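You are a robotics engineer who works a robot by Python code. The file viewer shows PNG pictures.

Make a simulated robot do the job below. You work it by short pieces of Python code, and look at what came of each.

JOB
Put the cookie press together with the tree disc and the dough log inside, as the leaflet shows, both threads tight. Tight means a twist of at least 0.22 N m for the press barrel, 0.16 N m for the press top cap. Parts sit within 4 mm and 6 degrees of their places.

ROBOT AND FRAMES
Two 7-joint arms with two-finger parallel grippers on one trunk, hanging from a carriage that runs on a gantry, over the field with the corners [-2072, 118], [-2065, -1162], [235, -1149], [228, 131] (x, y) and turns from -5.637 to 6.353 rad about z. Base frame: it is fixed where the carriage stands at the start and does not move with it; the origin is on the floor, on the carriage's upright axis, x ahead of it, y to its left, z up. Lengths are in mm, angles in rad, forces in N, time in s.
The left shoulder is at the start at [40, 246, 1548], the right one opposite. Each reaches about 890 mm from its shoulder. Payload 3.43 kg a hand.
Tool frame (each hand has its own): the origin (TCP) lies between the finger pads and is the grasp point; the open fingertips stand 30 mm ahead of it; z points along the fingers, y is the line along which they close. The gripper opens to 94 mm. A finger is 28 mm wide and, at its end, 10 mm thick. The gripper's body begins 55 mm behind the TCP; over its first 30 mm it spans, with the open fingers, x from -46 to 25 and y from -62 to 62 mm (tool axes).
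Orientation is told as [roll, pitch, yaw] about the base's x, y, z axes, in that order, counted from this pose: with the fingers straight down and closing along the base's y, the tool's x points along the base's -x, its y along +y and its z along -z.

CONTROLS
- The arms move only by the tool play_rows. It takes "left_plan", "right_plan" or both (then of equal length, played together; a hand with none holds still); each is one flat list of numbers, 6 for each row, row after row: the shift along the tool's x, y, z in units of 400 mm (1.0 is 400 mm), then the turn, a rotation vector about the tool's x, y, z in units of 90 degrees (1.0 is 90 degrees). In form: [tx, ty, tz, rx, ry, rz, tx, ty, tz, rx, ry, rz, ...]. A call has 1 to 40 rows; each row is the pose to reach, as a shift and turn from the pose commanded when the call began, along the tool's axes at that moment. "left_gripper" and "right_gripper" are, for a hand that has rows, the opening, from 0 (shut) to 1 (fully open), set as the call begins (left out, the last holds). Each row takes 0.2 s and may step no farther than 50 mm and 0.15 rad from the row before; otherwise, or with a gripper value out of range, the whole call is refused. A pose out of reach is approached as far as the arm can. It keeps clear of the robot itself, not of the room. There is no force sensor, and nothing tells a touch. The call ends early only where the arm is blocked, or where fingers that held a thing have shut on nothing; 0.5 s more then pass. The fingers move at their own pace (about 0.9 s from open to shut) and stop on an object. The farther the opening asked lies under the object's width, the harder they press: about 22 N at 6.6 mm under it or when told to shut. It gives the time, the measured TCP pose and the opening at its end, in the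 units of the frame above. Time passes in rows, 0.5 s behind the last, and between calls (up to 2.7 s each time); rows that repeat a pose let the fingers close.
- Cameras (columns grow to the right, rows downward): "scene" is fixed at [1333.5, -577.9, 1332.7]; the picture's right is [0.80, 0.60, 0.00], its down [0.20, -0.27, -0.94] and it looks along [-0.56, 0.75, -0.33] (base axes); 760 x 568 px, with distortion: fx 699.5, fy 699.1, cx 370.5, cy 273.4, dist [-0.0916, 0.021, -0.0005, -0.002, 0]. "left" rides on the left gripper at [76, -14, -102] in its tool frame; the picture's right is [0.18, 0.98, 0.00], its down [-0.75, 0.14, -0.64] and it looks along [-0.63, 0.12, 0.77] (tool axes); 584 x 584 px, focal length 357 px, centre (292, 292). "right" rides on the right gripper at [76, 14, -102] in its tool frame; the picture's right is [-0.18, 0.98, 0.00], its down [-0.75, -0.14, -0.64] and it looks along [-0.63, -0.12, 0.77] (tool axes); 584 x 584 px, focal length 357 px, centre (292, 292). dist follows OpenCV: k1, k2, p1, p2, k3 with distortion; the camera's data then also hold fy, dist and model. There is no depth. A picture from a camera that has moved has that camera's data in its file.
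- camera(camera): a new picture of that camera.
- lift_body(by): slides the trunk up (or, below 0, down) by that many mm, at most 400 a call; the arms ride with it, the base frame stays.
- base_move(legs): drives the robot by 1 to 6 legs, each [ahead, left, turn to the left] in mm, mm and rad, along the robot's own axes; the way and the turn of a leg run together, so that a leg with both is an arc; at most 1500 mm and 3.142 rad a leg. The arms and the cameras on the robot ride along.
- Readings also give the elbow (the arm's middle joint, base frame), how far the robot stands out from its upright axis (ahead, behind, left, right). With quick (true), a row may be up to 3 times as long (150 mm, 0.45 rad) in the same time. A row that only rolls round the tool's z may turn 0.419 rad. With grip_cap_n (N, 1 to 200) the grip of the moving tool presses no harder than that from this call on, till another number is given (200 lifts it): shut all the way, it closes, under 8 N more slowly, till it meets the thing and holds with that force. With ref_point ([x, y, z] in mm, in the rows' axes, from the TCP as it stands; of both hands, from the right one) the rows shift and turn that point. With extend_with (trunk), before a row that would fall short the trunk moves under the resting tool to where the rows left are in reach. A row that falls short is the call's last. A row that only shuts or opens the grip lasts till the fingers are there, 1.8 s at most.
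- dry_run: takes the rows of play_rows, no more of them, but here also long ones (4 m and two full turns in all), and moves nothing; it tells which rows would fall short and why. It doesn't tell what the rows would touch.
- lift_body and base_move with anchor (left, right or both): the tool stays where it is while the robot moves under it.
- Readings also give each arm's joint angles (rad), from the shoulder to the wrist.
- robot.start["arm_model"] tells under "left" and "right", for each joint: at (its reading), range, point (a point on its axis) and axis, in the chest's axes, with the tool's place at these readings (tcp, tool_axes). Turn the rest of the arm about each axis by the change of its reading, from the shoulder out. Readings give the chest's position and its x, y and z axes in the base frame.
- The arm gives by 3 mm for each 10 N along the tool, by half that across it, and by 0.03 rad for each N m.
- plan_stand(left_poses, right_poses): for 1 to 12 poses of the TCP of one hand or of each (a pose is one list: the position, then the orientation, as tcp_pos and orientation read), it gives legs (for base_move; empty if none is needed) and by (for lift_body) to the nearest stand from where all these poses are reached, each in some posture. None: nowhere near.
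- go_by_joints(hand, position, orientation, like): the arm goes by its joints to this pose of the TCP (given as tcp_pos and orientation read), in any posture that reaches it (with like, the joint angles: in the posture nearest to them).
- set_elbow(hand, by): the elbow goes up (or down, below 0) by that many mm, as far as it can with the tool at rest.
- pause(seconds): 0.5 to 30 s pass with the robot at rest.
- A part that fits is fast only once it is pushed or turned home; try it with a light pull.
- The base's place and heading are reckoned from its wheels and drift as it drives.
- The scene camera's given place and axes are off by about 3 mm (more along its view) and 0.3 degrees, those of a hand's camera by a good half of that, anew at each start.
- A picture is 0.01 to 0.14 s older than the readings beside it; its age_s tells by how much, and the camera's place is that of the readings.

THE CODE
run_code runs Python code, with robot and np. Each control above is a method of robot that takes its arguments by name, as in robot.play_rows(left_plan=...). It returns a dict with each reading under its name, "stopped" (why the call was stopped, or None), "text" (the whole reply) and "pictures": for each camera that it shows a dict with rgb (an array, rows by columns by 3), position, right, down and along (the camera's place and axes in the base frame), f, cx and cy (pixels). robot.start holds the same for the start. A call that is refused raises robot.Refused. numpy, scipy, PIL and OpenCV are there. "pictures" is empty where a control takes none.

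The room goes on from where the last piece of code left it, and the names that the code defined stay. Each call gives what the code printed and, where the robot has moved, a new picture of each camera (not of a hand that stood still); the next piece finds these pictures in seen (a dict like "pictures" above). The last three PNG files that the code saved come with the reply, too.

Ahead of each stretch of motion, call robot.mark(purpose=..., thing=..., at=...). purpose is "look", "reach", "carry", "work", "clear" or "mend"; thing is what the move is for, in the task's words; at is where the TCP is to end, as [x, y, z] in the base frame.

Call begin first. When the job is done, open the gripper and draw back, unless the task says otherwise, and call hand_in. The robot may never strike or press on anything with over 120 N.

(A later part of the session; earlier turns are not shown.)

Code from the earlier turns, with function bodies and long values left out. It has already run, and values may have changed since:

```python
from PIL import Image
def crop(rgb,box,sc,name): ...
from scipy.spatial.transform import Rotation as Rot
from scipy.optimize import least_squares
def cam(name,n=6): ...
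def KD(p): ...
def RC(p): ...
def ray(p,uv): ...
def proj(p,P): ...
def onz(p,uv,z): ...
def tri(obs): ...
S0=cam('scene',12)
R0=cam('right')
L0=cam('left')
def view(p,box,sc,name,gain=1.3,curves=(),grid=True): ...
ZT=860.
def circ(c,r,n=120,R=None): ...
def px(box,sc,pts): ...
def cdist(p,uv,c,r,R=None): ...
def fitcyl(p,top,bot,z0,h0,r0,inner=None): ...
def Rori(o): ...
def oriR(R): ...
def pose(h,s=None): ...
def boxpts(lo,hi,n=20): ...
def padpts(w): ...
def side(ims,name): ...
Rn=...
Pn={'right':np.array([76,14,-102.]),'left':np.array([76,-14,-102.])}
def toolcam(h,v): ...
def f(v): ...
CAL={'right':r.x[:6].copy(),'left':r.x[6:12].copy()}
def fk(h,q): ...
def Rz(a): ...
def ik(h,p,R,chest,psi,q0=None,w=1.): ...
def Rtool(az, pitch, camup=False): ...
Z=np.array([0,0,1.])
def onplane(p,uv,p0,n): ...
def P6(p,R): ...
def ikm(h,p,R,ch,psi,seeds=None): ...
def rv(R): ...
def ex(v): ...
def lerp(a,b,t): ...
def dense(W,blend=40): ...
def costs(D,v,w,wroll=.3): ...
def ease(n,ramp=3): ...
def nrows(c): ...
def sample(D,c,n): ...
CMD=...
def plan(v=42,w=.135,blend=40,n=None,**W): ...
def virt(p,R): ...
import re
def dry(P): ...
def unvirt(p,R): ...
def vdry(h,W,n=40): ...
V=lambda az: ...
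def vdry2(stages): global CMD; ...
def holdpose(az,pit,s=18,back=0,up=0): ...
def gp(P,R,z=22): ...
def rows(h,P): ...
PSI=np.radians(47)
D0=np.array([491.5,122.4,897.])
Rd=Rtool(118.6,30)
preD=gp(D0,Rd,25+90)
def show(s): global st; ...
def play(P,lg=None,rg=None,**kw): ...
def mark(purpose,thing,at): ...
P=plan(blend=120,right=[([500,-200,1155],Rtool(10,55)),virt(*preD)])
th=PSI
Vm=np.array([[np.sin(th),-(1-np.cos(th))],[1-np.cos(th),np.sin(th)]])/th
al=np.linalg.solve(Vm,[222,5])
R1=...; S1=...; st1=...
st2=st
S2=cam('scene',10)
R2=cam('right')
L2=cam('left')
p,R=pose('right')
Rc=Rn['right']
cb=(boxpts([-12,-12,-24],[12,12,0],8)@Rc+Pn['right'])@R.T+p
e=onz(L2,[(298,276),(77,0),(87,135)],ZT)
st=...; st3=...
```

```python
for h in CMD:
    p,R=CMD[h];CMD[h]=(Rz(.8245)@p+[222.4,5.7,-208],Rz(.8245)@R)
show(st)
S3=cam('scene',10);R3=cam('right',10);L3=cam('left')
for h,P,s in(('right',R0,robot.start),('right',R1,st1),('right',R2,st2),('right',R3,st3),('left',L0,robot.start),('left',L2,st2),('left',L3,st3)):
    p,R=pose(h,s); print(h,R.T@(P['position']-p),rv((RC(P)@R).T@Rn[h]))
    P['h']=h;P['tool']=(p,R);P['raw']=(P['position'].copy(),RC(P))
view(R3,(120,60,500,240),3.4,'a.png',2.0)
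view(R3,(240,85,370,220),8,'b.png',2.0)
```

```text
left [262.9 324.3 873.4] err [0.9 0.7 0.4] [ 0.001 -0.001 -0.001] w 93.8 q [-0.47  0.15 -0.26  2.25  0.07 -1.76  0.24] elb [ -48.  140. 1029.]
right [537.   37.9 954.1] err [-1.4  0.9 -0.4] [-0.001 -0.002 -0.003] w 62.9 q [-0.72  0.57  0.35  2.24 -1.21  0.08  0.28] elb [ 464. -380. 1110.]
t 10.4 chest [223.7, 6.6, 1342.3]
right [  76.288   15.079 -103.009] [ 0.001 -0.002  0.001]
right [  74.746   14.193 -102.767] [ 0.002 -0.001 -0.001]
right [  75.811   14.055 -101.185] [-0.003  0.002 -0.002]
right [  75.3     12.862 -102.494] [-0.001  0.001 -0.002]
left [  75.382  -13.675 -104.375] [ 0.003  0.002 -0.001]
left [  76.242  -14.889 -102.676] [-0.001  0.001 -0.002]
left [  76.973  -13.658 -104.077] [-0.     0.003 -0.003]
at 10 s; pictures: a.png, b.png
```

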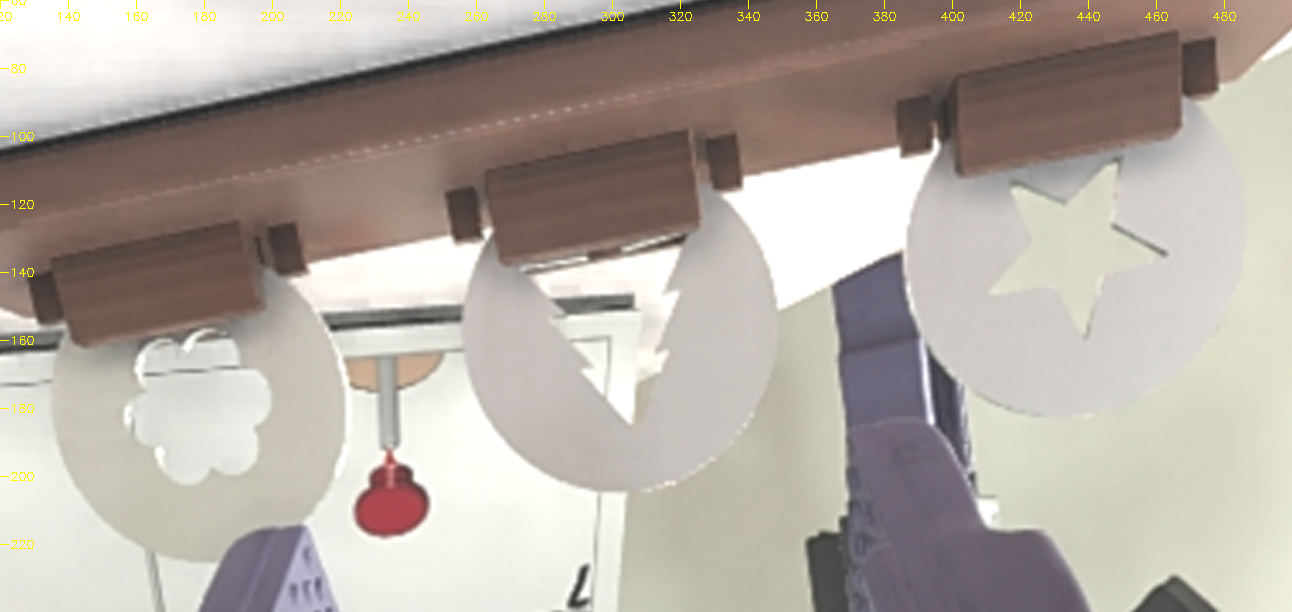

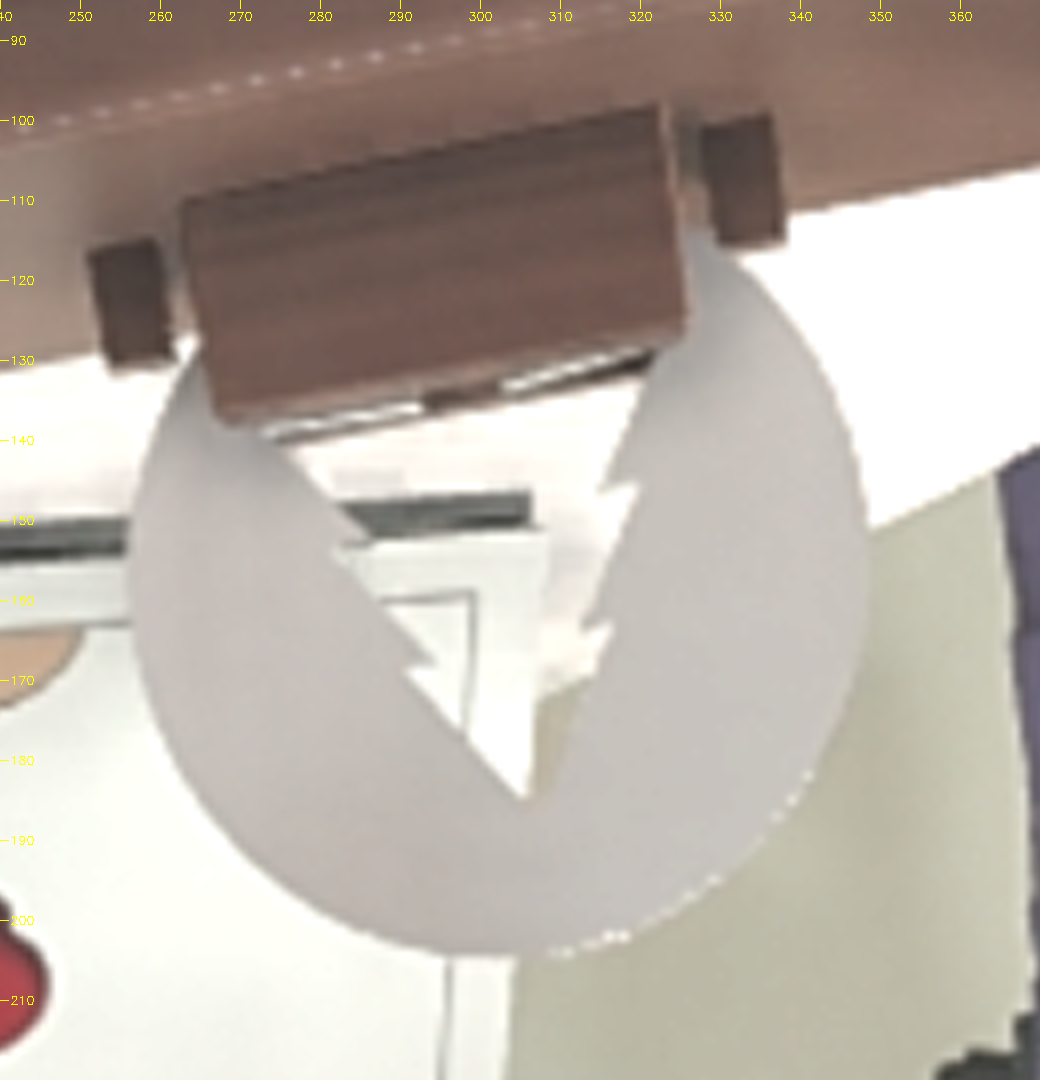

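```python
PN2={'right':np.array([75.9,14.1,-102.4]),'left':np.array([75.9,-14.1,-102.4])}
def setcam(P):
    h=P['h'];p,R=P['tool'];c=toolcam(h,CAL[h]);M=RC(c)@R.T
    P.update(position=p+R@c['position'],right=M[0],down=M[1],along=M[2],cx=291.5,cy=291.5);return P
def fuse(P,s,cmd=None):
    h=P['h'];p,R=pose(h,s);pc,Mc=P['raw'];R2_=Mc.T@Rn[h]
    Rs=[R,R2_]+([cmd[1]] if cmd else []);w=[1,.7]+([.3] if cmd else [])
    Rm=Rot.from_matrix(Rs).mean(w).as_matrix()
    ps=[p,pc-Rm@PN2[h]]+([cmd[0]] if cmd else []);w=[1,1]+([.7] if cmd else [])
    P['tool']=(np.average(ps,0,w),Rm);return setcam(P)
def hc(h,n=8,usecmd=True):
    P=cam(h,n);P['h']=h;P['raw']=(P['position'].copy(),RC(P));return fuse(P,st,CMD[h] if usecmd else None)
fuse(R3,st3,CMD['right']);fuse(R2,st2);fuse(L2,st2);fuse(R0,robot.start);fuse(L0,robot.start)
print(R3['tool'][0]-CMD['right'][0])
print('rack edge',onz(R3,[(77,113),(526,17.5)],ZT))
def Rdisc(az,tilt=0):
    R=Rtool(az,tilt);return R
def fitdisc(P,uv,c0,r,az=118.6):
    res=least_squares(lambda v:cdist(P,uv,v,r,Rdisc(az)),c0);return res.x,np.abs(res.fun).max()
tree=px((240,85),8,[(185,362),(140,470),(126,570),(147,700),(215,835),(330,922),(480,958),(620,938),(715,882),(808,778),(860,640),(868,530),(835,375),(770,277)])
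star=px((120,60),3.4,[(940,148),(905,250),(925,335),(1000,404),(1060,416),(1150,392),(1225,310),(1246,225),(1228,145),(1195,103)])
flow=px((120,60),3.4,[(68,345),(52,415),(80,500),(140,550),(195,562),(310,515),(345,440),(345,370),(320,312),(280,278)])
for n,uv,c in(('tree',tree,D0),('star',star,[425,86,897]),('flower',flow,[557,158,897])):print(n,fitdisc(R3,uv,c,26.4))
print(tri([(R2,(268,221)),(S0,(294.5-4.5,142))]),tri([(R3,(308,151)),(S0,(245.3-4.5,293.5))]),tri([(R3,(77,113)),(S0,(280.3-4.5,337.3))]),tri([(R3,(526,17.5)),(S0,(147.8-4.5,328.7))]))
view(R3,(60,95,130,150),9,'/tmp/1.bmp',2);view(R3,(480,5,550,60),9,'/tmp/2.bmp',2);side(['/tmp/1.bmp','/tmp/2.bmp'],'a.png')
```

```text
[-0.748  0.953 -0.088]
rack edge [[601.062 148.17  860.   ]
 [400.809  41.119 860.   ]]
tree (array([492.009, 109.131, 899.515]), np.float64(0.7644866259638269))
star (array([426.307,  75.459, 899.199]), np.float64(0.2996046147352028))
flower (array([556.522, 144.497, 900.015]), np.float64(1.6492983885796484))
(array([ 416.255,  394.553, 1126.598]), [array([-0.4, -0.9]), array([-0.2, -0.7])]) (array([416.12 , 246.659, 864.24 ]), [array([-0.7, -0.9]), array([-0.3, -0.5])]) (array([600.922, 148.914, 860.443]), [array([0.7, 1.4]), array([-0. ,  0.4])]) (array([391.536,  47.001, 856.019]), [array([ 0.3, -0.2]), array([ 0.1, -0. ])])
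at 10 s; pictures: a.png
```

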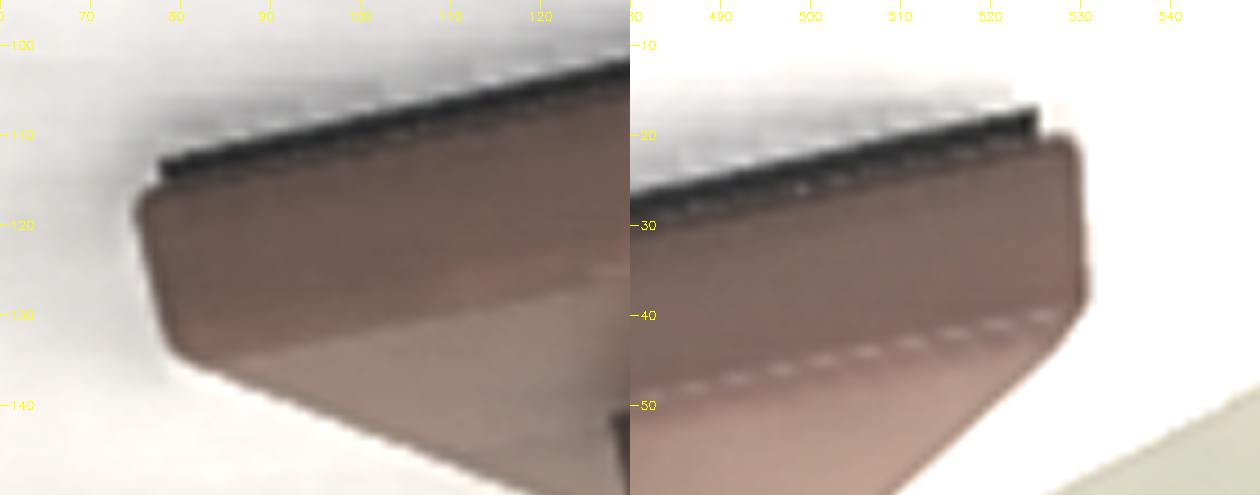

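```python
D1=np.array([491.6,109.8,899.3]);Rd=Rtool(118,30);cD=np.array([-7,0,26.])
def at(P,R,c): return (np.array(P,float)-R@np.array(c,float),R)
g=at(D1,Rd,cD);fw=Rtool(118,0)[:,2]
mark('reach','tree disc',g[0])
P=plan(v=28,right=[(g[0]-13*fw+5*Z,Rd)]);print(len(P['right']),dry(P))
play(P);R4=hc('right',10)
view(R4,(200,150,400,350),5.5,'a.png',2.0,[circ(D1,26.5,120,Rdisc(118))])
```

```text
5 every row is in reach
left [262.7 324.3 873.1] err [0.7 0.7 0.1] [ 0.001 -0.001 -0.001] w 93.8 q [-0.47  0.15 -0.26  2.25  0.07 -1.76  0.24] elb [ -48.  140. 1029.]
right [509.5  77.5 910.4] err [-0.4  2.1 -0.8] [-0.001  0.001 -0.003] w 62.9 q [-0.63  0.48  0.16  2.15 -1.13 -0.07  0.18] elb [ 448. -354. 1085.]
t 11.7 chest [223.6, 6.6, 1342.2]
at 12 s; pictures: scene, right, a.png
```

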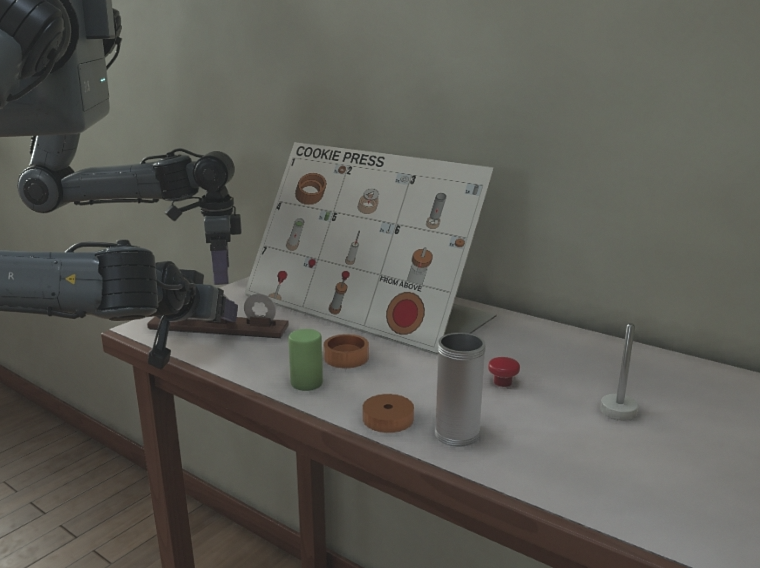

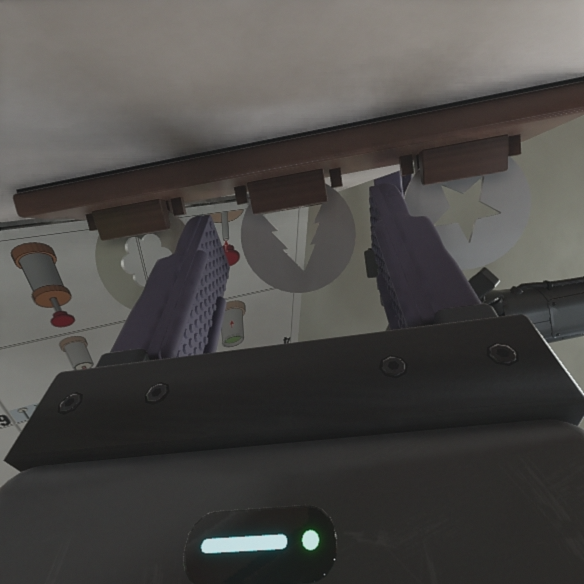

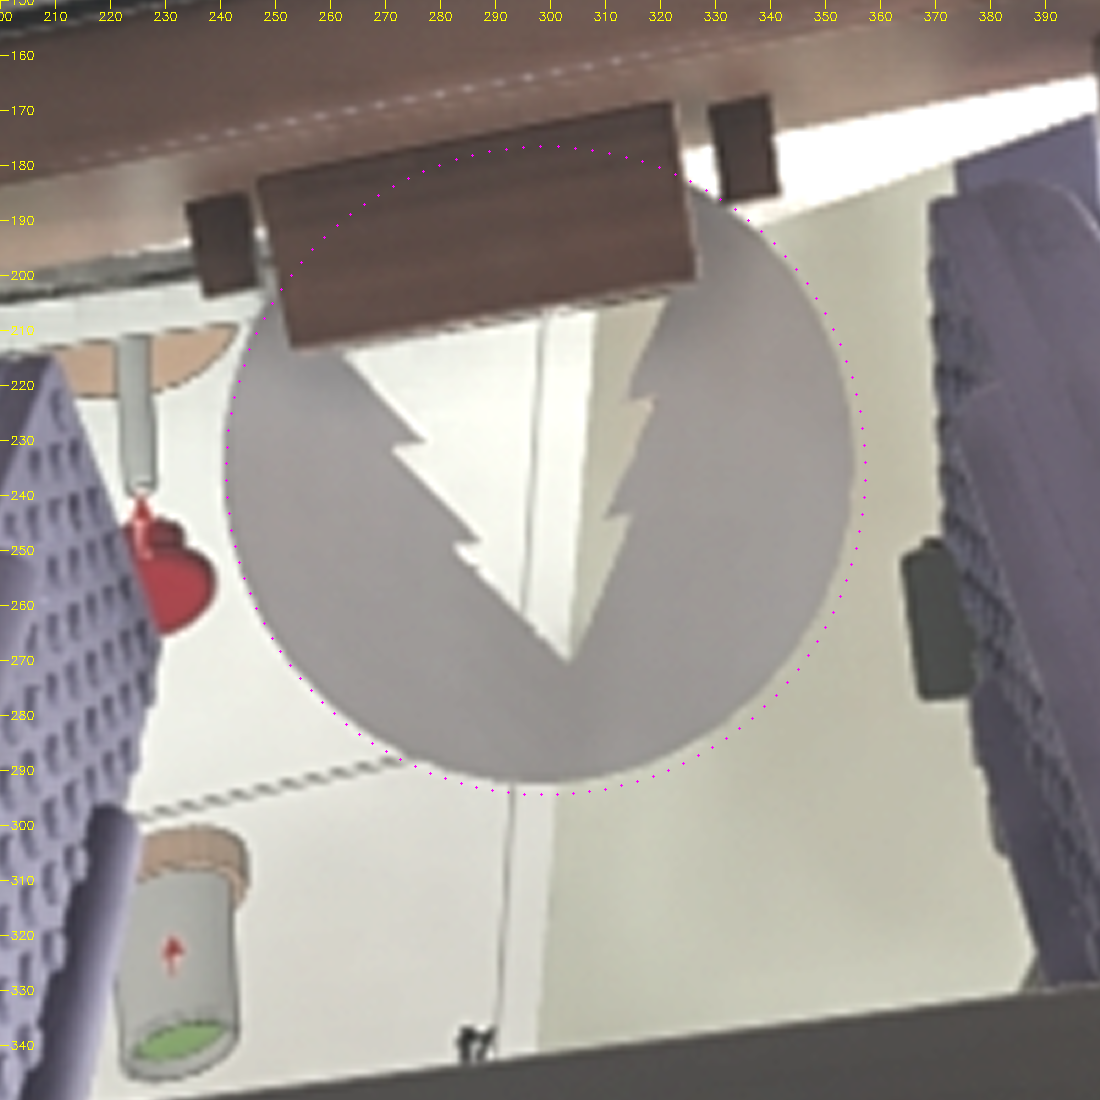

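```python
tree4=px((200,150),5.5,[(272,300),(237,380),(225,465),(245,580),(310,690),(420,762),(540,783),(660,760),(770,682),(835,570),(855,460),(835,345),(790,262),(700,190)])
def f(v): return np.r_[cdist(R3,tree,v[:3],v[3],Rdisc(118,v[4])),cdist(R4,tree4,v[:3],v[3],Rdisc(118,v[4])),v[4]*.1]
r=least_squares(f,np.r_[D1,26.5,0]);print(r.x,r.fun)
for a,b in(((526,800),(569,663)),((639,483),(655,398)),((216,425),(292,350)),((686,335),(697,279)),((660,103),(672,101)),((180,203),(257,179))):
    print(tri([(R3,px((240,85),8,a)),(R4,px((200,150),5.5,b))]))
print(tri([(R3,(77.7,112.7)),(R4,(17.5,189))]))
for rr in(26.5,27,27.5):print(rr,fitdisc(R3,tree,D1,rr,118),fitdisc(R4,tree4,D1,rr,118))
print(R4['tool'][0]-CMD['right'][0],onz(R4,[(17.5,189),(583,77)],ZT))
view(R4,(0,170,70,230),9,'/tmp/1.bmp',2);view(R4,(514,60,584,120),9,'/tmp/2.bmp',2);side(['/tmp/1.bmp','/tmp/2.bmp'],'a.png')
```

```text
[490.965 111.725 899.092  26.566   3.65 ] [-0.723 -0.58  -0.352 -0.353  0.534  0.151 -0.122  0.444  0.269  0.322  0.078  0.176  1.117  1.3   -0.284 -0.079  0.091  0.359  1.037  0.402 -0.325
 -0.385 -0.754 -1.174 -0.738 -0.121  0.457 -0.36   0.365]
(array([491.177, 110.991, 914.836]), [array([0.1, 0. ]), array([-0.1, -0. ])])
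(array([480.573, 108.018, 894.275]), [array([-0.6, -0. ]), array([0.8, 0.1])])
(array([507.553, 119.058, 885.693]), [array([-0.8, -0.2]), array([0.9, 0.3])])
(array([476.843, 104.979, 885.338]), [array([-0.5, -0. ]), array([0.6, 0. ])])
(array([479.933,  99.193, 872.181]), [array([-0.6, -0. ]), array([0.7, 0. ])])
(array([509.545, 113.991, 872.553]), [array([-0.7, -0.3]), array([0.9, 0.3])])
(array([600.727, 147.743, 859.94 ]), [array([-0.1, -0.1]), array([0.2, 0.1])])
26.5 (array([491.594, 109.884, 899.354]), np.float64(0.8226314556462035)) (array([491.099, 111.884, 898.764]), np.float64(0.7716297020728804))
27 (array([489.802, 113.46 , 898.588]), np.float64(0.8226314400870045)) (array([489.862, 114.769, 898.812]), np.float64(0.7716297057873225))
27.5 (array([488.009, 117.037, 897.823]), np.float64(0.8226314077237338)) (array([488.625, 117.654, 898.86 ]), np.float64(0.7716297011175677))
[-0.348  1.944 -0.33 ] [[600.637 147.107 860.   ]
 [404.449  42.438 860.   ]]
at 12 s; pictures: a.png
```

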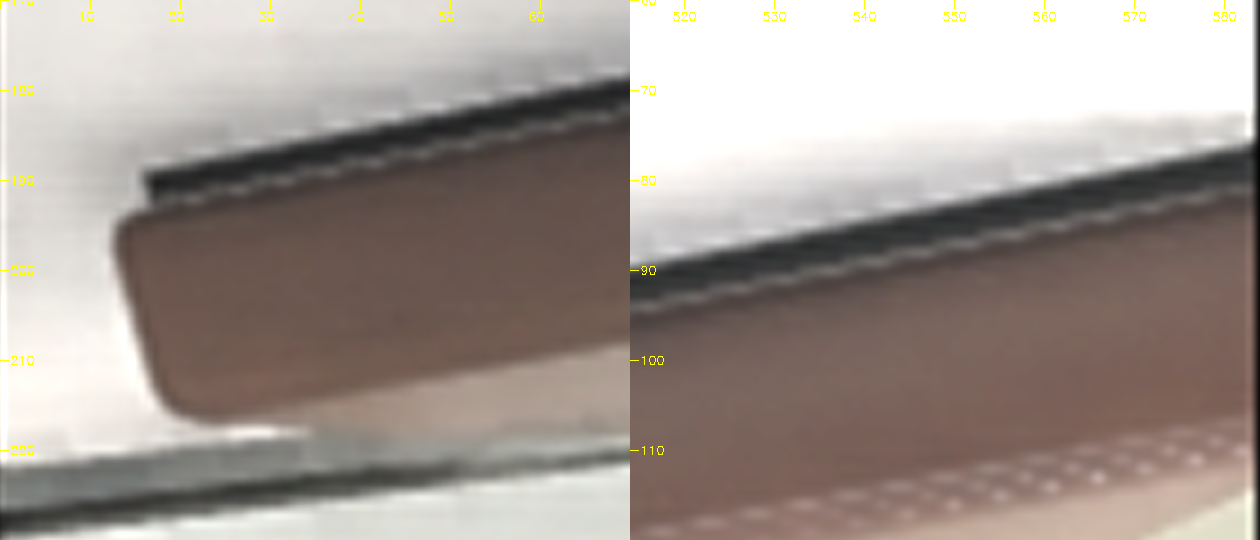

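```python
CMD['right']=(CMD['right'][0]+[-.5,1.6,-.3],ex([-.001,0,-.002])@CMD['right'][1])
D1=np.array([490.3,113.0,899.0]);g=at(D1,Rd,cD)
mark('reach','tree disc',g[0])
play(plan(v=12,right=[g]))
R5=hc('right')
play({'right':[CMD['right']]},rg=0,grip_cap_n=16)
R6=hc('right')
view(R5,(200,160,400,340),3.2,'/tmp/1.bmp',2.0,[circ(D1,26.5,120,Rdisc(118))]);view(R6,(200,160,400,340),3.2,'/tmp/2.bmp',2.0,[circ(D1,26.5,120,Rdisc(118))]);side(['/tmp/1.bmp','/tmp/2.bmp'],'a.png')
```

```text
left [262.9 324.3 873. ] err [ 0.9  0.7 -0. ] [ 0.001 -0.001 -0.001] w 93.8 q [-0.47  0.15 -0.26  2.25  0.07 -1.76  0.24] elb [ -48.  140. 1029.]
right [503.3  89.8 905.9] err [ 0.8 -0.2 -0. ] [-0.    -0.    -0.005] w 62.9 q [-0.61  0.47  0.11  2.13 -1.12 -0.1   0.17] elb [ 446. -346. 1072.]
t 12.8 chest [223.7, 6.6, 1342.2]
left [262.9 324.2 873. ] err [ 0.9  0.6 -0. ] [-0.     0.001  0.003] w 93.8 q [-0.47  0.15 -0.26  2.25  0.07 -1.76  0.24] elb [ -48.  140. 1029.]
right [503.5  89.4 906. ] err [ 1.  -0.6  0.1] [-0.     0.002  0.003] w 52.4 q [-0.6   0.47  0.11  2.13 -1.12 -0.1   0.17] elb [ 448. -344. 1076.]
t 13.9 chest [223.7, 6.6, 1342.2]
at 14 s; pictures: scene, right, a.png
```

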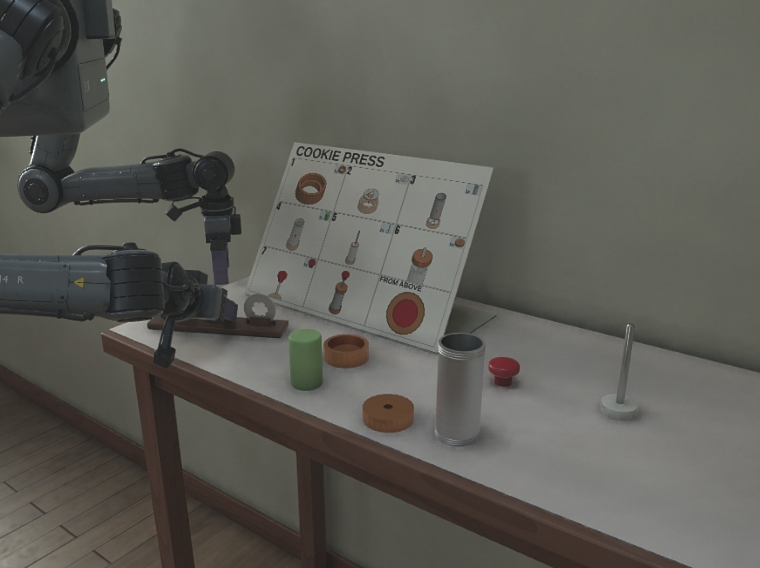

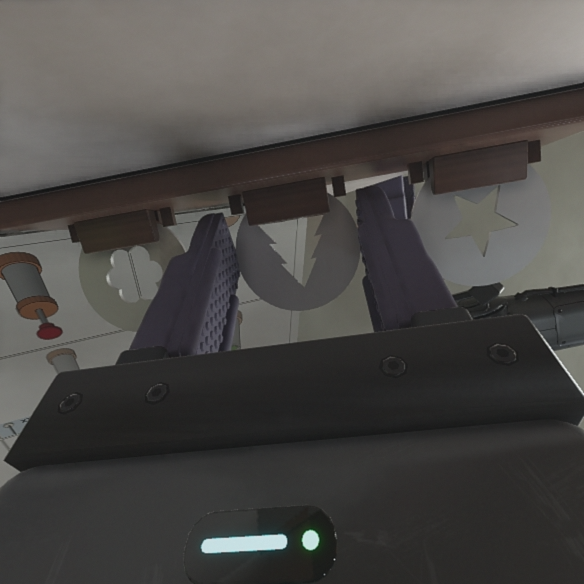

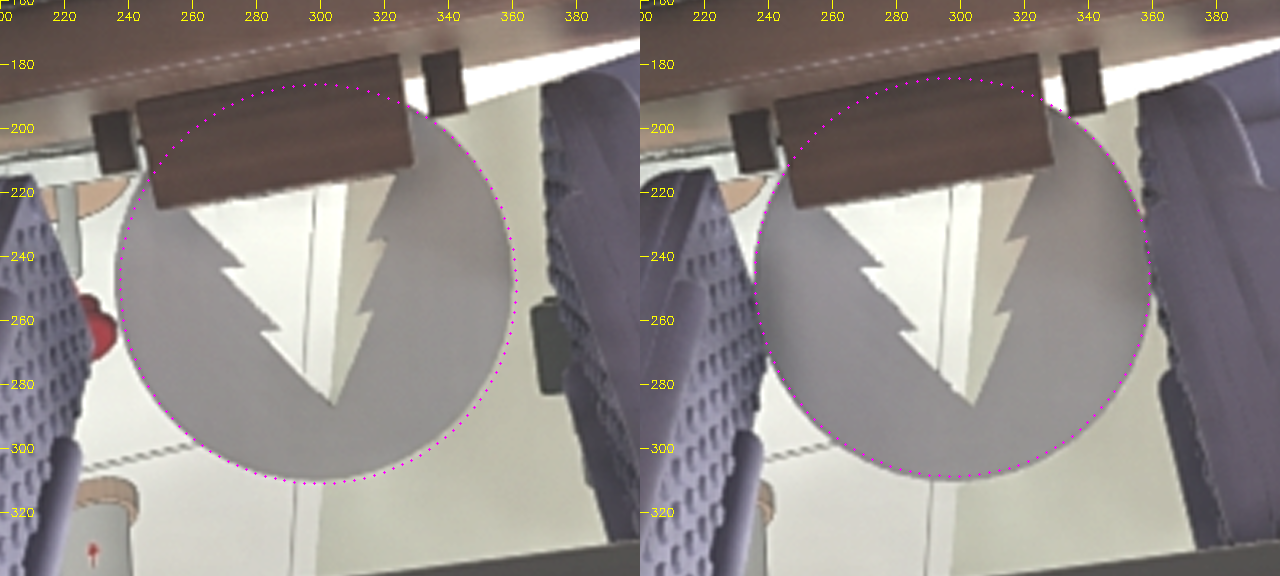

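```python
OFF=np.array([-3,-6.5,0])
OB={'dough':[np.array([738.6,67.4,ZT])+OFF,22.7,73],'ring':[np.array([733.7,163.2,ZT])+OFF,34,23],'cap':[np.array([886.2,57.8,ZT])+OFF,32.3,18],'barrel':[np.array([974.9,79.3,ZT])+OFF,27.5,125],'knob':[np.array([961.4,231.1,ZT])+OFF,22,33],'plunger':[np.array([1120.7,251.7,ZT])+OFF,24,125]}
ring=OB['ring'][0]
def boxsurf(lo,hi,d=7):
    g=np.stack(np.meshgrid(*[np.linspace(a,b,max(2,int((b-a)/d)+1)) for a,b in zip(lo,hi)]),-1).reshape(-1,3)
    return g[np.any((np.abs(g-lo)<1e-6)|(np.abs(g-hi)<1e-6),1)]
def handpts(h,w):
    a=w/2;P=[]
    for s in(1,-1):
        P+=[boxsurf([-14,a,0],[14,a+10,30])*[1,s,1],boxsurf([-14,a,-55],[14,a+15,0])*[1,s,1]]
    P+=[boxsurf([-25,-62,-102],[25,62,-55],10),boxsurf([-46,-22,-97],[-25,22,-55],10),boxsurf([-12,-12,-24],[12,12,0])@Rn[h]+Pn[h]]
    P+=[circ([0,0,z],42,20) for z in(-105,-120,-135)]
    for z in np.linspace(-55,55,7):P.append(circ([0,0,-190+z],np.sqrt(62**2-z*z),20))
    return np.vstack(P)
def sdbox(Q,lo,hi):
    c=(np.array(lo)+hi)/2;q=np.abs(Q-c)-(np.array(hi)-lo)/2
    return np.linalg.norm(np.maximum(q,0),axis=1)+np.minimum(q.max(1),0)
def sdcyl(Q,r,z0,z1):
    q=np.c_[np.linalg.norm(Q[:,:2],axis=1)-r,np.abs(Q[:,2]-(z0+z1)/2)-(z1-z0)/2]
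    return np.linalg.norm(np.maximum(q,0),axis=1)+np.minimum(q.max(1),0)
def room(Q):
    d={'table':sdbox(Q,[346,-20,820],[1600,480,860]),'wall':495-Q[:,1]}
    d['leaflet']=sdbox((Q-[416,247,860])@ex([-.51,0,0]),[0,0,0],[422,6,305])
    K=(Q-[490.3,113,860])@Rz(np.radians(28));d['rack']=np.minimum(sdbox(K,[-116,-21,0],[116,21,13]),sdbox(K,[-100,-7,0],[100,7,27]))
    d['discs']=np.minimum(*[sdcyl((K-[s*74,0,39])[:,[0,2,1]],26.5,-2,2) for s in(1,-1)])
    for k,(c,r,hh) in OB.items():d[k]=sdcyl(Q-c,r,0,hh)
    return {k:v.min() for k,v in d.items()}
from scipy.spatial import cKDTree
def check(P,lw=None,rw=None,held=None,lim=25):
    W={'left':lw or st['left_grip_width'],'right':rw or st['right_grip_width']};n=len(list(P.values())[0]);best={}
    H={h:handpts(h,W[h]) for h in W}
    for i in range(n):
        Q={}
        for h in W:
            p,R=P[h][i] if h in P else CMD[h];Q[h]=H[h]@R.T+p
            d={(h,k):v for k,v in room(Q[h]).items()} if h in P else {}
            if h=='right':
                d[('hands',)]=cKDTree(Q['left']).query(Q['right'])[0].min()
                if held is not None:
                    q=held@R.T+p;d.update({('held',k):v for k,v in room(q).items()});d[('held','left')]=cKDTree(Q['left']).query(q)[0].min()
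            for k,v in d.items():
                if k not in best or v<best[k][0]:best[k]=(round(float(v),1),i+1)
    print(n,'rows;',{k:v for k,v in best.items() if v[0]<lim})
def dryseq(*stages,step=2):
    # stages: plans made one after another (by chain); thinned to 40 rows
    P={'left':[],'right':[]};cur=dict(CMD)
    for Q in stages:
        n=len(list(Q.values())[0])
        for h in P:
            x=Q.get(h,[cur[h]]*n);cur[h]=x[-1];P[h]+=x[::-1][::step][::-1]
    if len(P['left'])>40:return dryseq(*stages,step=step+1)
    t=dry(P);print(t)
    for m in re.finditer(r'(left|right) hand[^(]*\(row (\d+)',t):
        p,R=P[m.group(1)][int(m.group(2))-1];print('   at',p.round(),R[:,2])
def chain(*specs):
    keep=dict(CMD);out=[]
    for sp in specs:
        Q=plan(**sp);out.append(Q)
        for h in Q:CMD[h]=Q[h][-1]
    CMD.update(keep);return out
discpts=circ(cD,26.5,40,ex([0,-np.radians(30),0]))
for azp in(118,95):
    Rp=Rtool(azp,120)
    A=dict(blend={'right':[25,70],'left':90},right=[at(D1+55*Z,Rd,cD),at(ring+[-70,-15,125],Rtool(azp+5,100),cD),at(ring+65*Z,Rp,cD)],
       left=[([345,290,1000],Rtool(25,55)@Rz(.5)),([470,205,1040],Rtool(20,38)@Rz(1.9)),holdpose(15,30,back=110,up=100)])
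    Ps=chain(A,dict(right=[at(ring+31*Z,Rp,cD)]),dict(right=[at(ring+100*Z,Rp,cD),([972,73,1060],V(60)),([972,73,985],V(60))],left=[holdpose(15,30,back=20,up=50),holdpose(15,30)]),dict(right=[([972,73,1040],V(60)),(ring+170*Z,V(150)),(ring+135*Z,V(150))]))
    check(Ps[0],held=discpts);print(dry(Ps[0]));dryseq(*Ps)
```

```text
31 rows; {('left', 'table'): (22.3, 3), ('left', 'leaflet'): (11.0, 11), ('right', 'table'): (23.8, 1), ('right', 'rack'): (0.0, 1), ('right', 'discs'): (11.3, 1), ('hands',): (9.3, 25), ('held', 'table'): (18.6, 1), ('held', 'rack'): (-7.0, 1), ('held', 'discs'): (21.4, 1)}
left hand would fall short: 10-10 (row 10: joint 4, 5 at its end (1 is at the shoulder); short by 10.0 mm and 0.07 rad; another posture of the arm reaches the last pose)
every row is in reach
31 rows; {('left', 'table'): (22.3, 3), ('left', 'leaflet'): (11.0, 11), ('right', 'table'): (23.9, 1), ('right', 'rack'): (0.0, 1), ('right', 'discs'): (11.3, 1), ('hands',): (16.4, 24), ('held', 'table'): (18.7, 1), ('held', 'rack'): (-7.0, 1), ('held', 'discs'): (21.4, 1)}
left hand would fall short: 10-10 (row 10: joint 4, 5 at its end (1 is at the shoulder); short by 10.0 mm and 0.07 rad; another posture of the arm reaches the last pose)
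every row is in reach
at 14 s; pictures: scene
```

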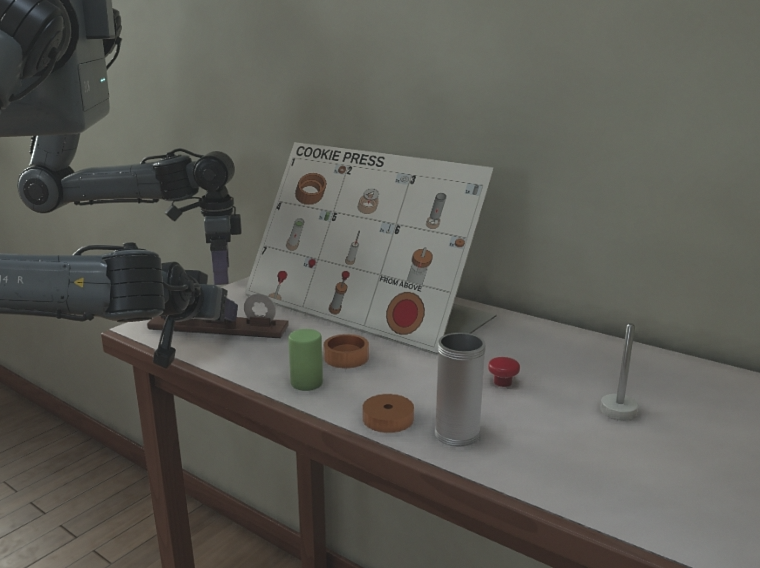

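```python
def plan(v=42,w=.135,blend=40,n=None,nh=None,late=(),**W):
    D={h:dense([CMD[h]]+list(x),blend[h] if isinstance(blend,dict) else blend) for h,x in W.items()};C={h:costs(D[h],v,w) for h in D}
    n=n or max(nrows(c[-1]) for c in C.values());P={}
    for h in D:
        k=(nh or {}).get(h,n);x=sample(D[h],C[h],k)
        P[h]=[CMD[h]]*(n-k)+x if h in late else x+[x[-1]]*(n-k)
    return P
def steps(P):
    for h,x in P.items():
        x=[CMD[h]]+x;print(h,'max step',max(np.linalg.norm(a[0]-b[0]) for a,b in zip(x,x[1:])).round(1),max(np.linalg.norm(rv(a[1].T@b[1])) for a,b in zip(x,x[1:])).round(3))
azp=100;Rp=Rtool(azp,120)
A=dict(nh={'right':22},blend={'right':[25,70],'left':90},right=[at(D1+55*Z,Rd,cD),at(ring+[-70,-15,125],Rtool(azp+5,100),cD),at(ring+65*Z,Rp,cD)],
   left=[([350,245,985],Rtool(15,60)@Rz(.45)),([470,170,1015],Rtool(15,38)@Rz(1.9)),holdpose(15,30,back=115,up=105)])
Ps=chain(A,dict(right=[at(ring+31*Z,Rp,cD)]),dict(right=[at(ring+100*Z,Rp,cD),([972,73,1060],V(60)),([972,73,985],V(60))],left=[holdpose(15,30,back=20,up=50),holdpose(15,30)]),dict(right=[([972,73,1040],V(60)),(ring+170*Z,V(150)),(ring+135*Z,V(150))]))
check(Ps[0],held=discpts,lim=45);print(dry(Ps[0]));dryseq(*Ps);steps(Ps[0])
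print([ (p+R@cD-D1).round(1) for p,R in Ps[0]['right'][:5]])
```

```text
31 rows; {('left', 'table'): (20.2, 3), ('left', 'leaflet'): (26.7, 10), ('left', 'discs'): (42.5, 27), ('right', 'table'): (26.6, 1), ('right', 'rack'): (0.8, 1), ('right', 'discs'): (11.3, 1), ('right', 'ring'): (35.0, 22), ('hands',): (41.9, 31), ('held', 'table'): (21.5, 1), ('held', 'rack'): (-5.5, 1), ('held', 'discs'): (21.6, 1), ('held', 'ring'): (42.0, 22)}
every row is in reach
every row is in reach
right max step 25.8 0.087
left max step 19.1 0.133
[array([0., 0., 9.]), array([ 0. ,  0. , 26.9]), array([ 5.5,  1.4, 51.1]), array([17.2,  4.3, 57. ]), array([28.9,  7. , 58.5])]
at 14 s; pictures: scene
```

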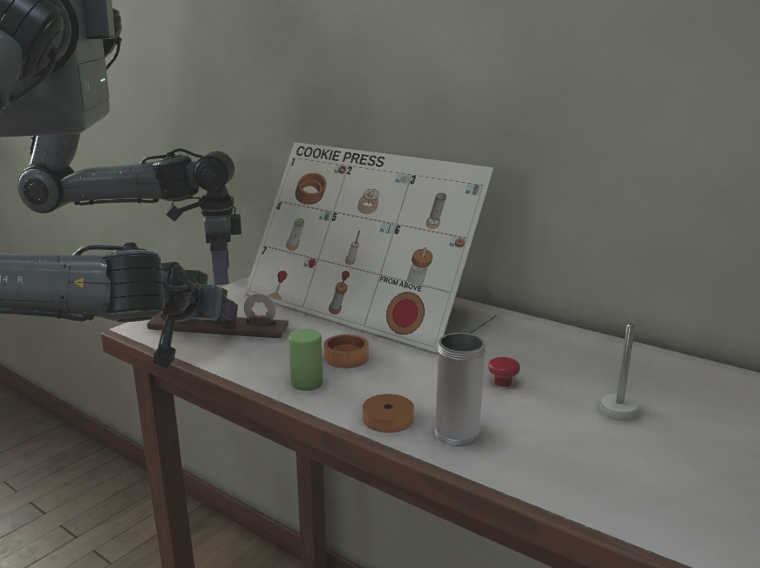

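```python
P=Ps[0];p,R=CMD['right']
P['right']=([(p+k*Z,R) for k in(3,9,17,27,39)]+P['right'][2:])[:31]
mark('carry','tree disc',at(ring+31*Z,Rp,cD)[0])
play(P,lg=86)
R7=hc('right',10);L7=hc('left',10);S7=cam('scene',10)
```

```text
left [601.6 124.6 994.6] err [-0.6  2.3 -0.5] [-0.003  0.006  0.001] w 85.7 q [ 1.41 -0.28 -2.04  1.8  -1.   -1.28 -0.21] elb [ 369.  348. 1274.]
right [729.7 163.5 951.1] err [ 0.2 -0.   0.1] [ 0.002 -0.005  0.002] w 52.4 q [ 1.69  0.28 -2.33  1.42 -1.39  0.3   1.69] elb [ 710.   64. 1360.]
t 20.7 chest [222.4, 5.6, 1340.7]
at 21 s; pictures: scene, right, left
```

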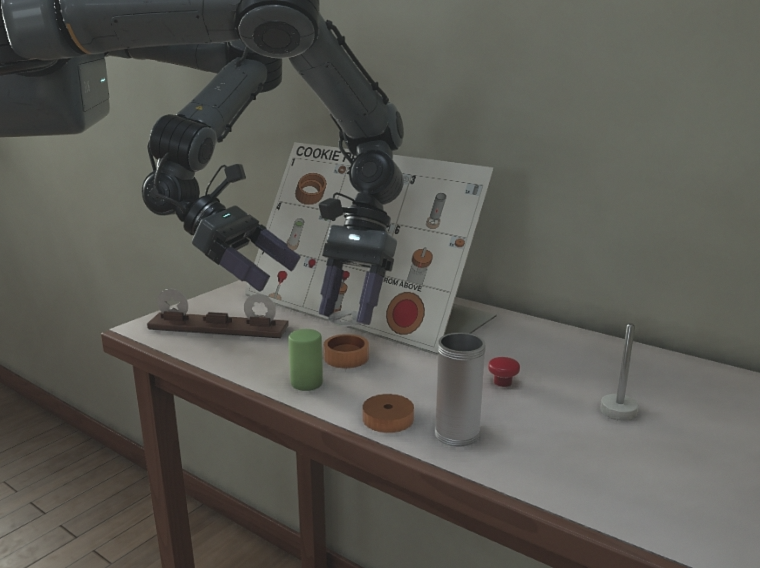

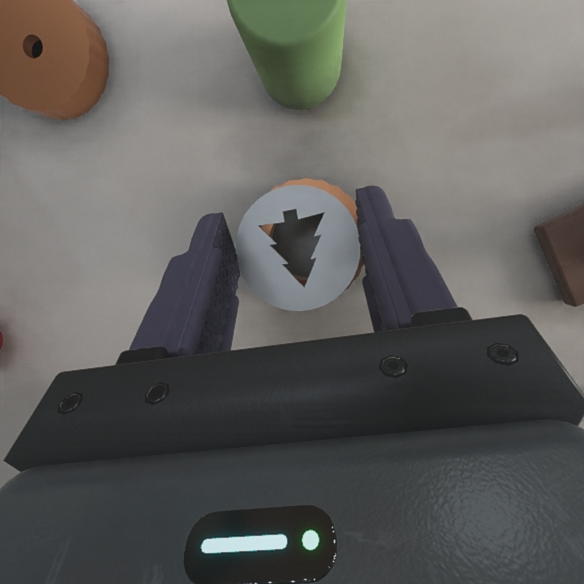

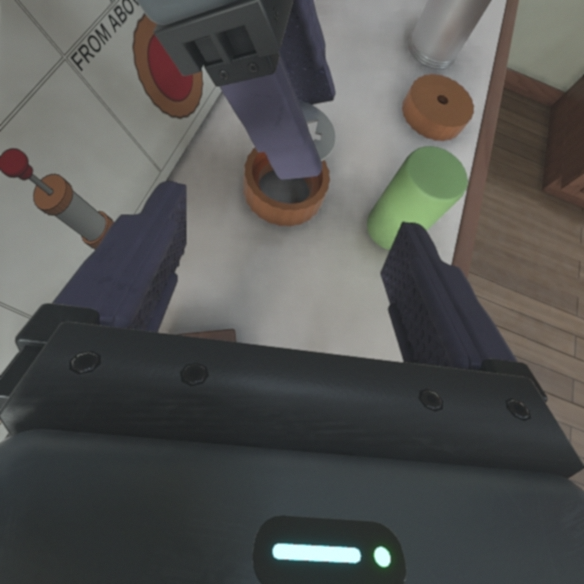

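```python
from scipy.ndimage import map_coordinates,gaussian_filter1d
def edges(P,C,rng=4,thr=4):
    uv=proj(P,C);t=np.gradient(uv,axis=0);t/=np.linalg.norm(t,axis=1)[:,None];n=np.c_[t[:,1],-t[:,0]]
    s=np.arange(-rng,rng+.01,.1);pts=uv[:,None]+s[None,:,None]*n[:,None]
    im=P['rgb'].astype(float)
    v=np.stack([map_coordinates(im[...,k],[pts[...,1],pts[...,0]],order=1,mode='nearest') for k in range(3)],-1)
    g=np.linalg.norm(gaussian_filter1d(v,6,axis=1,order=1,mode='nearest'),axis=2)*10
    i=g.argmax(1);ok=(g.max(1)>thr)&(i>5)&(i<len(s)-6)
    e=pts[np.arange(len(i)),i];ok&=(e.min(1)>1)&(e[:,0]<im.shape[1]-2)&(e[:,1]<im.shape[0]-2)
    return e[ok]
def arc(c,r,a0=0,a1=360,n=None,R=None):
    a=np.radians(np.linspace(a0,a1,n or max(4,int(abs(a1-a0)/4))));P=np.c_[r*np.cos(a),r*np.sin(a),0*a]
    return (P if R is None else P@R.T)+c
def fitc(P,c,r,arcs=((0,356),),rng=4,freer=False,freez=False,thr=4,R=None):
    c=np.array(c,float)
    for it in range(3):
        E=np.vstack([edges(P,arc(c,r,*a,R=R),rng if it==0 else min(rng,2.2),thr) for a in arcs])
        f=lambda v:np.r_[cdist(P,E,v[:3],v[3],R),(v[2]-c[2])*(1e-3 if freez else 100),(v[3]-r)*(1e-3 if freer else 100)]
        s=least_squares(f,np.r_[c,r],loss='cauchy',f_scale=.4);c=s.x[:3];r=s.x[3]
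    return dict(c=c,r=round(r,2),res=round(float(np.median(np.abs(s.fun))),2),n=len(E),E=E)
def pr(n,d):print(n,{k:v for k,v in d.items() if k!='E'});return d
p,R=R7['tool'];dc=p+R@cD
d=pr('disc R',fitc(R7,dc,26.5,freez=True));print('in tool',R.T@(d['c']-p))
view(R7,(220,165,385,325),6.5,'a.png',1.5,[d['E'],circ(ring+23*Z,34),circ(ring+12*Z,20)])
view(L7,(230,90,350,235),7,'b.png',1.5,[circ(dc,26.5),circ(ring+23*Z,34),circ(ring+23*Z,27.6),circ(ring,34)])
view(S7,(305,290,390,375),11,'c.png',1.5,[circ(dc,26.5,60),circ(ring+23*Z,34,60)])
```

```text
disc R {'c': array([730.353, 157.08 , 927.123]), 'r': np.float64(26.5), 'res': 0.12, 'n': 83}
in tool [-6.276  0.14  24.729]
at 21 s; pictures: a.png, b.png, c.png
```

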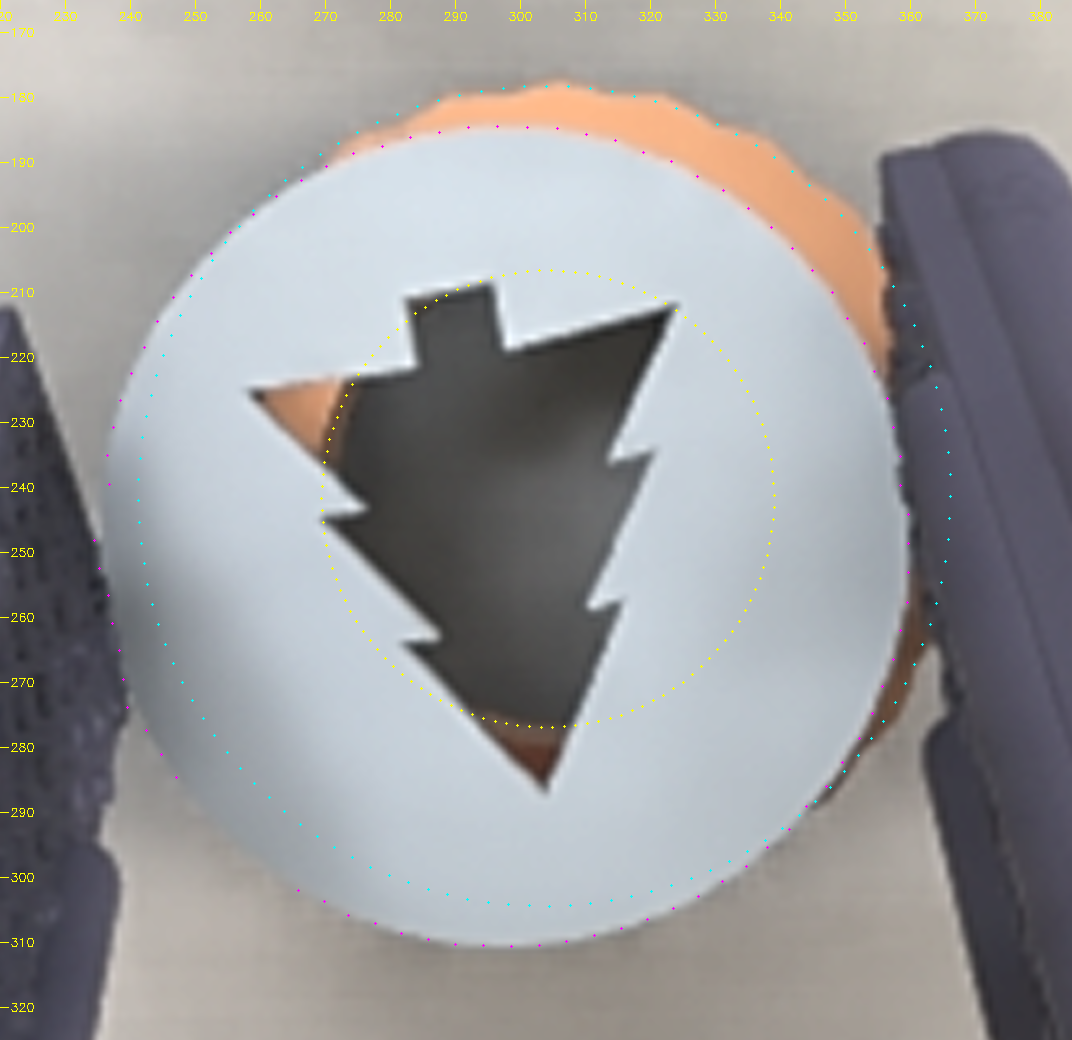

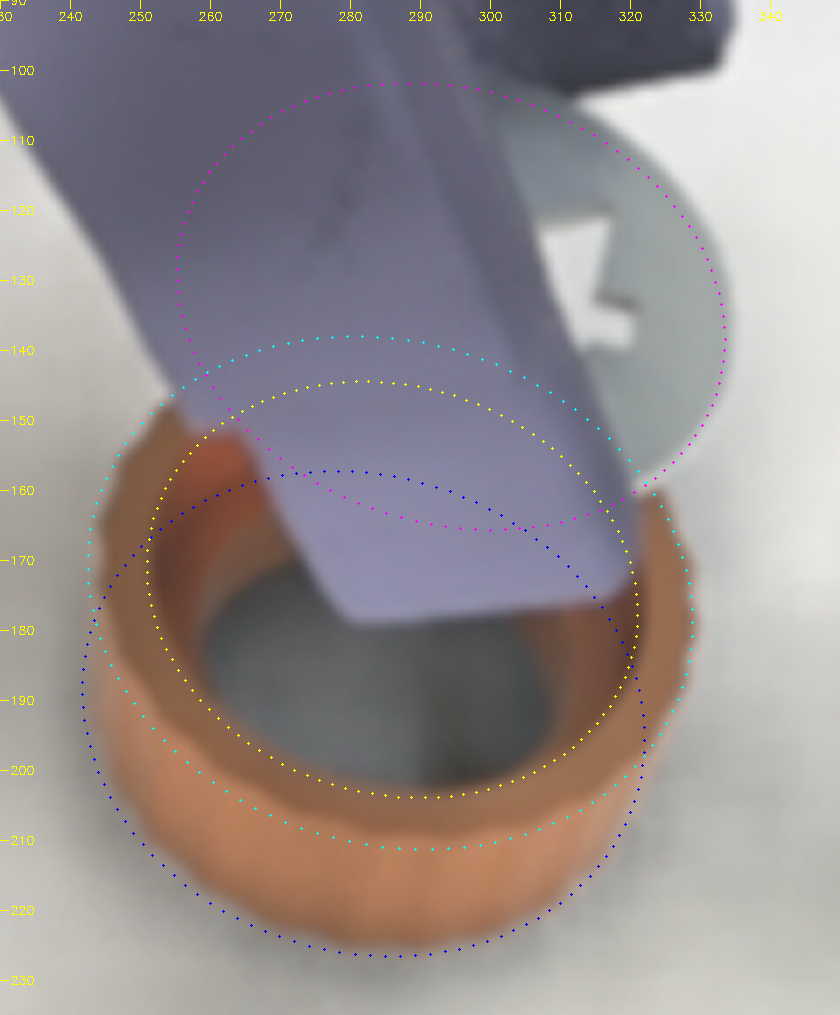

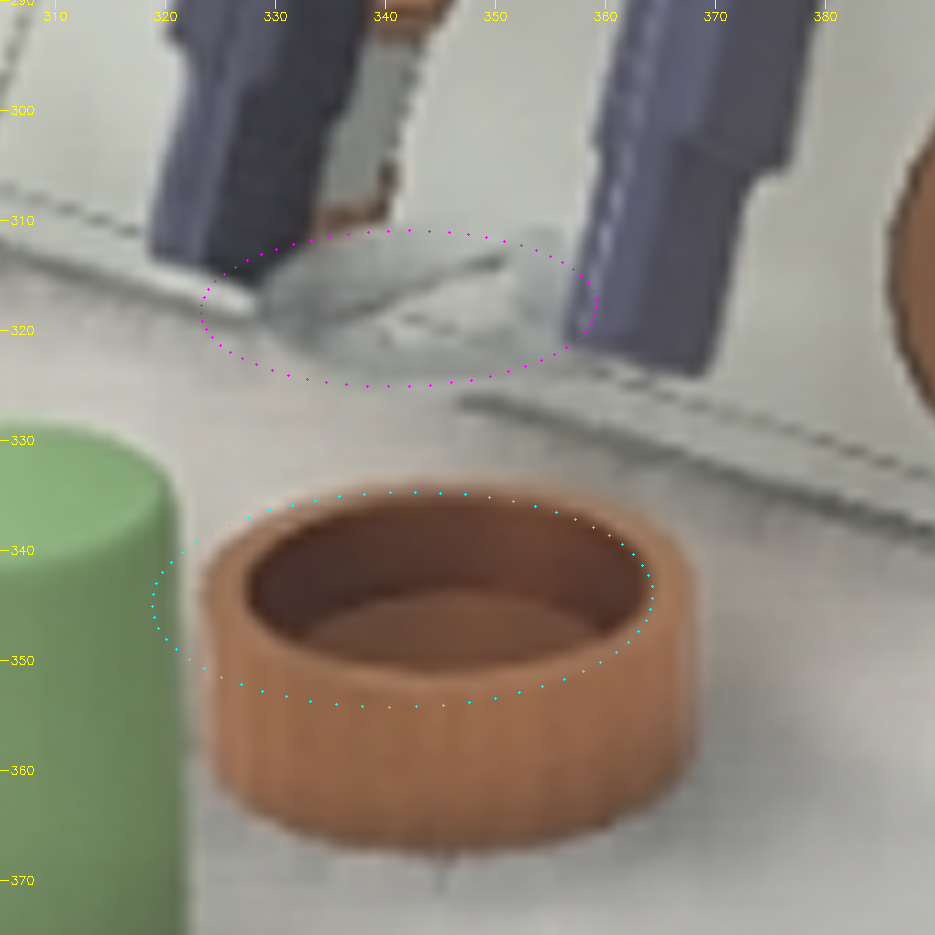

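```python
pr('ring in L',fitc(L7,ring+23*Z,27.5,[(70,275)],3,freer=True))
pr('ring bot L',fitc(L7,ring,33.5,[(110,245)],3))
d=pr('ring out R',fitc(R7,ring+23*Z,33.8,[(215,305),(140,165)],3))
hole=px((220,165),6.5,[(360,380),(348,410),(340,445),(338,470),(490,725),(520,733),(560,737)])
s=least_squares(lambda v:np.r_[cdist(R7,d['E'],[v[0],v[1],883],v[2]),cdist(R7,hole,[v[0],v[1],860],v[3]),(v[2]-33.8)*5],[730,157,33.8,20]);print(s.x)
rc=np.array([s.x[0],s.x[1],ZT])
dcen=fitc(R7,dc,26.6,freez=True)['c'];print(dcen)
p,R=CMD['right'];mv=np.r_[(rc-dcen)[:2],-33.3];print(mv)
if np.linalg.norm(mv[:2])<2.5:
    play(plan(v=14,right=[(p+mv,R)]))
    R8=hc('right',10);L8=hc('left',10);S8=cam('scene',10)
    p,R=R8['tool'];dc=p+R@cD
    d=pr('disc R',fitc(R8,dc,26.6,freez=True))
    e=pr('ring out R',fitc(R8,rc+23*Z,33.8,[(230,335),(45,155)],4,freer=True))
    view(R8,(205,155,390,335),6,'a.png',1.5,[d['E'],e['E']])
    view(L8,(230,110,350,235),7,'b.png',1.5)
```

```text
ring in L {'c': array([732.023, 156.414, 883.   ]), 'r': np.float64(27.92), 'res': 0.1, 'n': 50}
ring bot L {'c': array([731.185, 156.252, 860.   ]), 'r': np.float64(33.5), 'res': 0.2, 'n': 33}
ring out R {'c': array([729.477, 156.645, 883.   ]), 'r': np.float64(33.8), 'res': 0.38, 'n': 26}
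[729.358 156.635  33.746  22.339]
[730.399 157.116 926.573]
[ -1.041  -0.48  -33.3  ]
left [601.5 124.7 994.6] err [-0.7  2.4 -0.5] [-0.003  0.004  0.002] w 85.7 q [ 1.41 -0.28 -2.04  1.8  -1.   -1.28 -0.21] elb [ 369.  348. 1274.]
right [729.  162.5 918.2] err [ 0.5 -0.6  0.5] [ 0.002 -0.005  0.002] w 52.4 q [ 1.61  0.26 -2.35  1.35 -1.35  0.27  1.68] elb [ 706.   71. 1332.]
t 22.0 chest [222.4, 5.6, 1340.8]
disc R {'c': array([730.043, 156.175, 893.427]), 'r': np.float64(26.6), 'res': 0.1, 'n': 89}
ring out R {'c': array([729.837, 156.301, 883.   ]), 'r': np.float64(33.82), 'res': 0.41, 'n': 52}
at 22 s; pictures: scene, right, a.png, b.png
```

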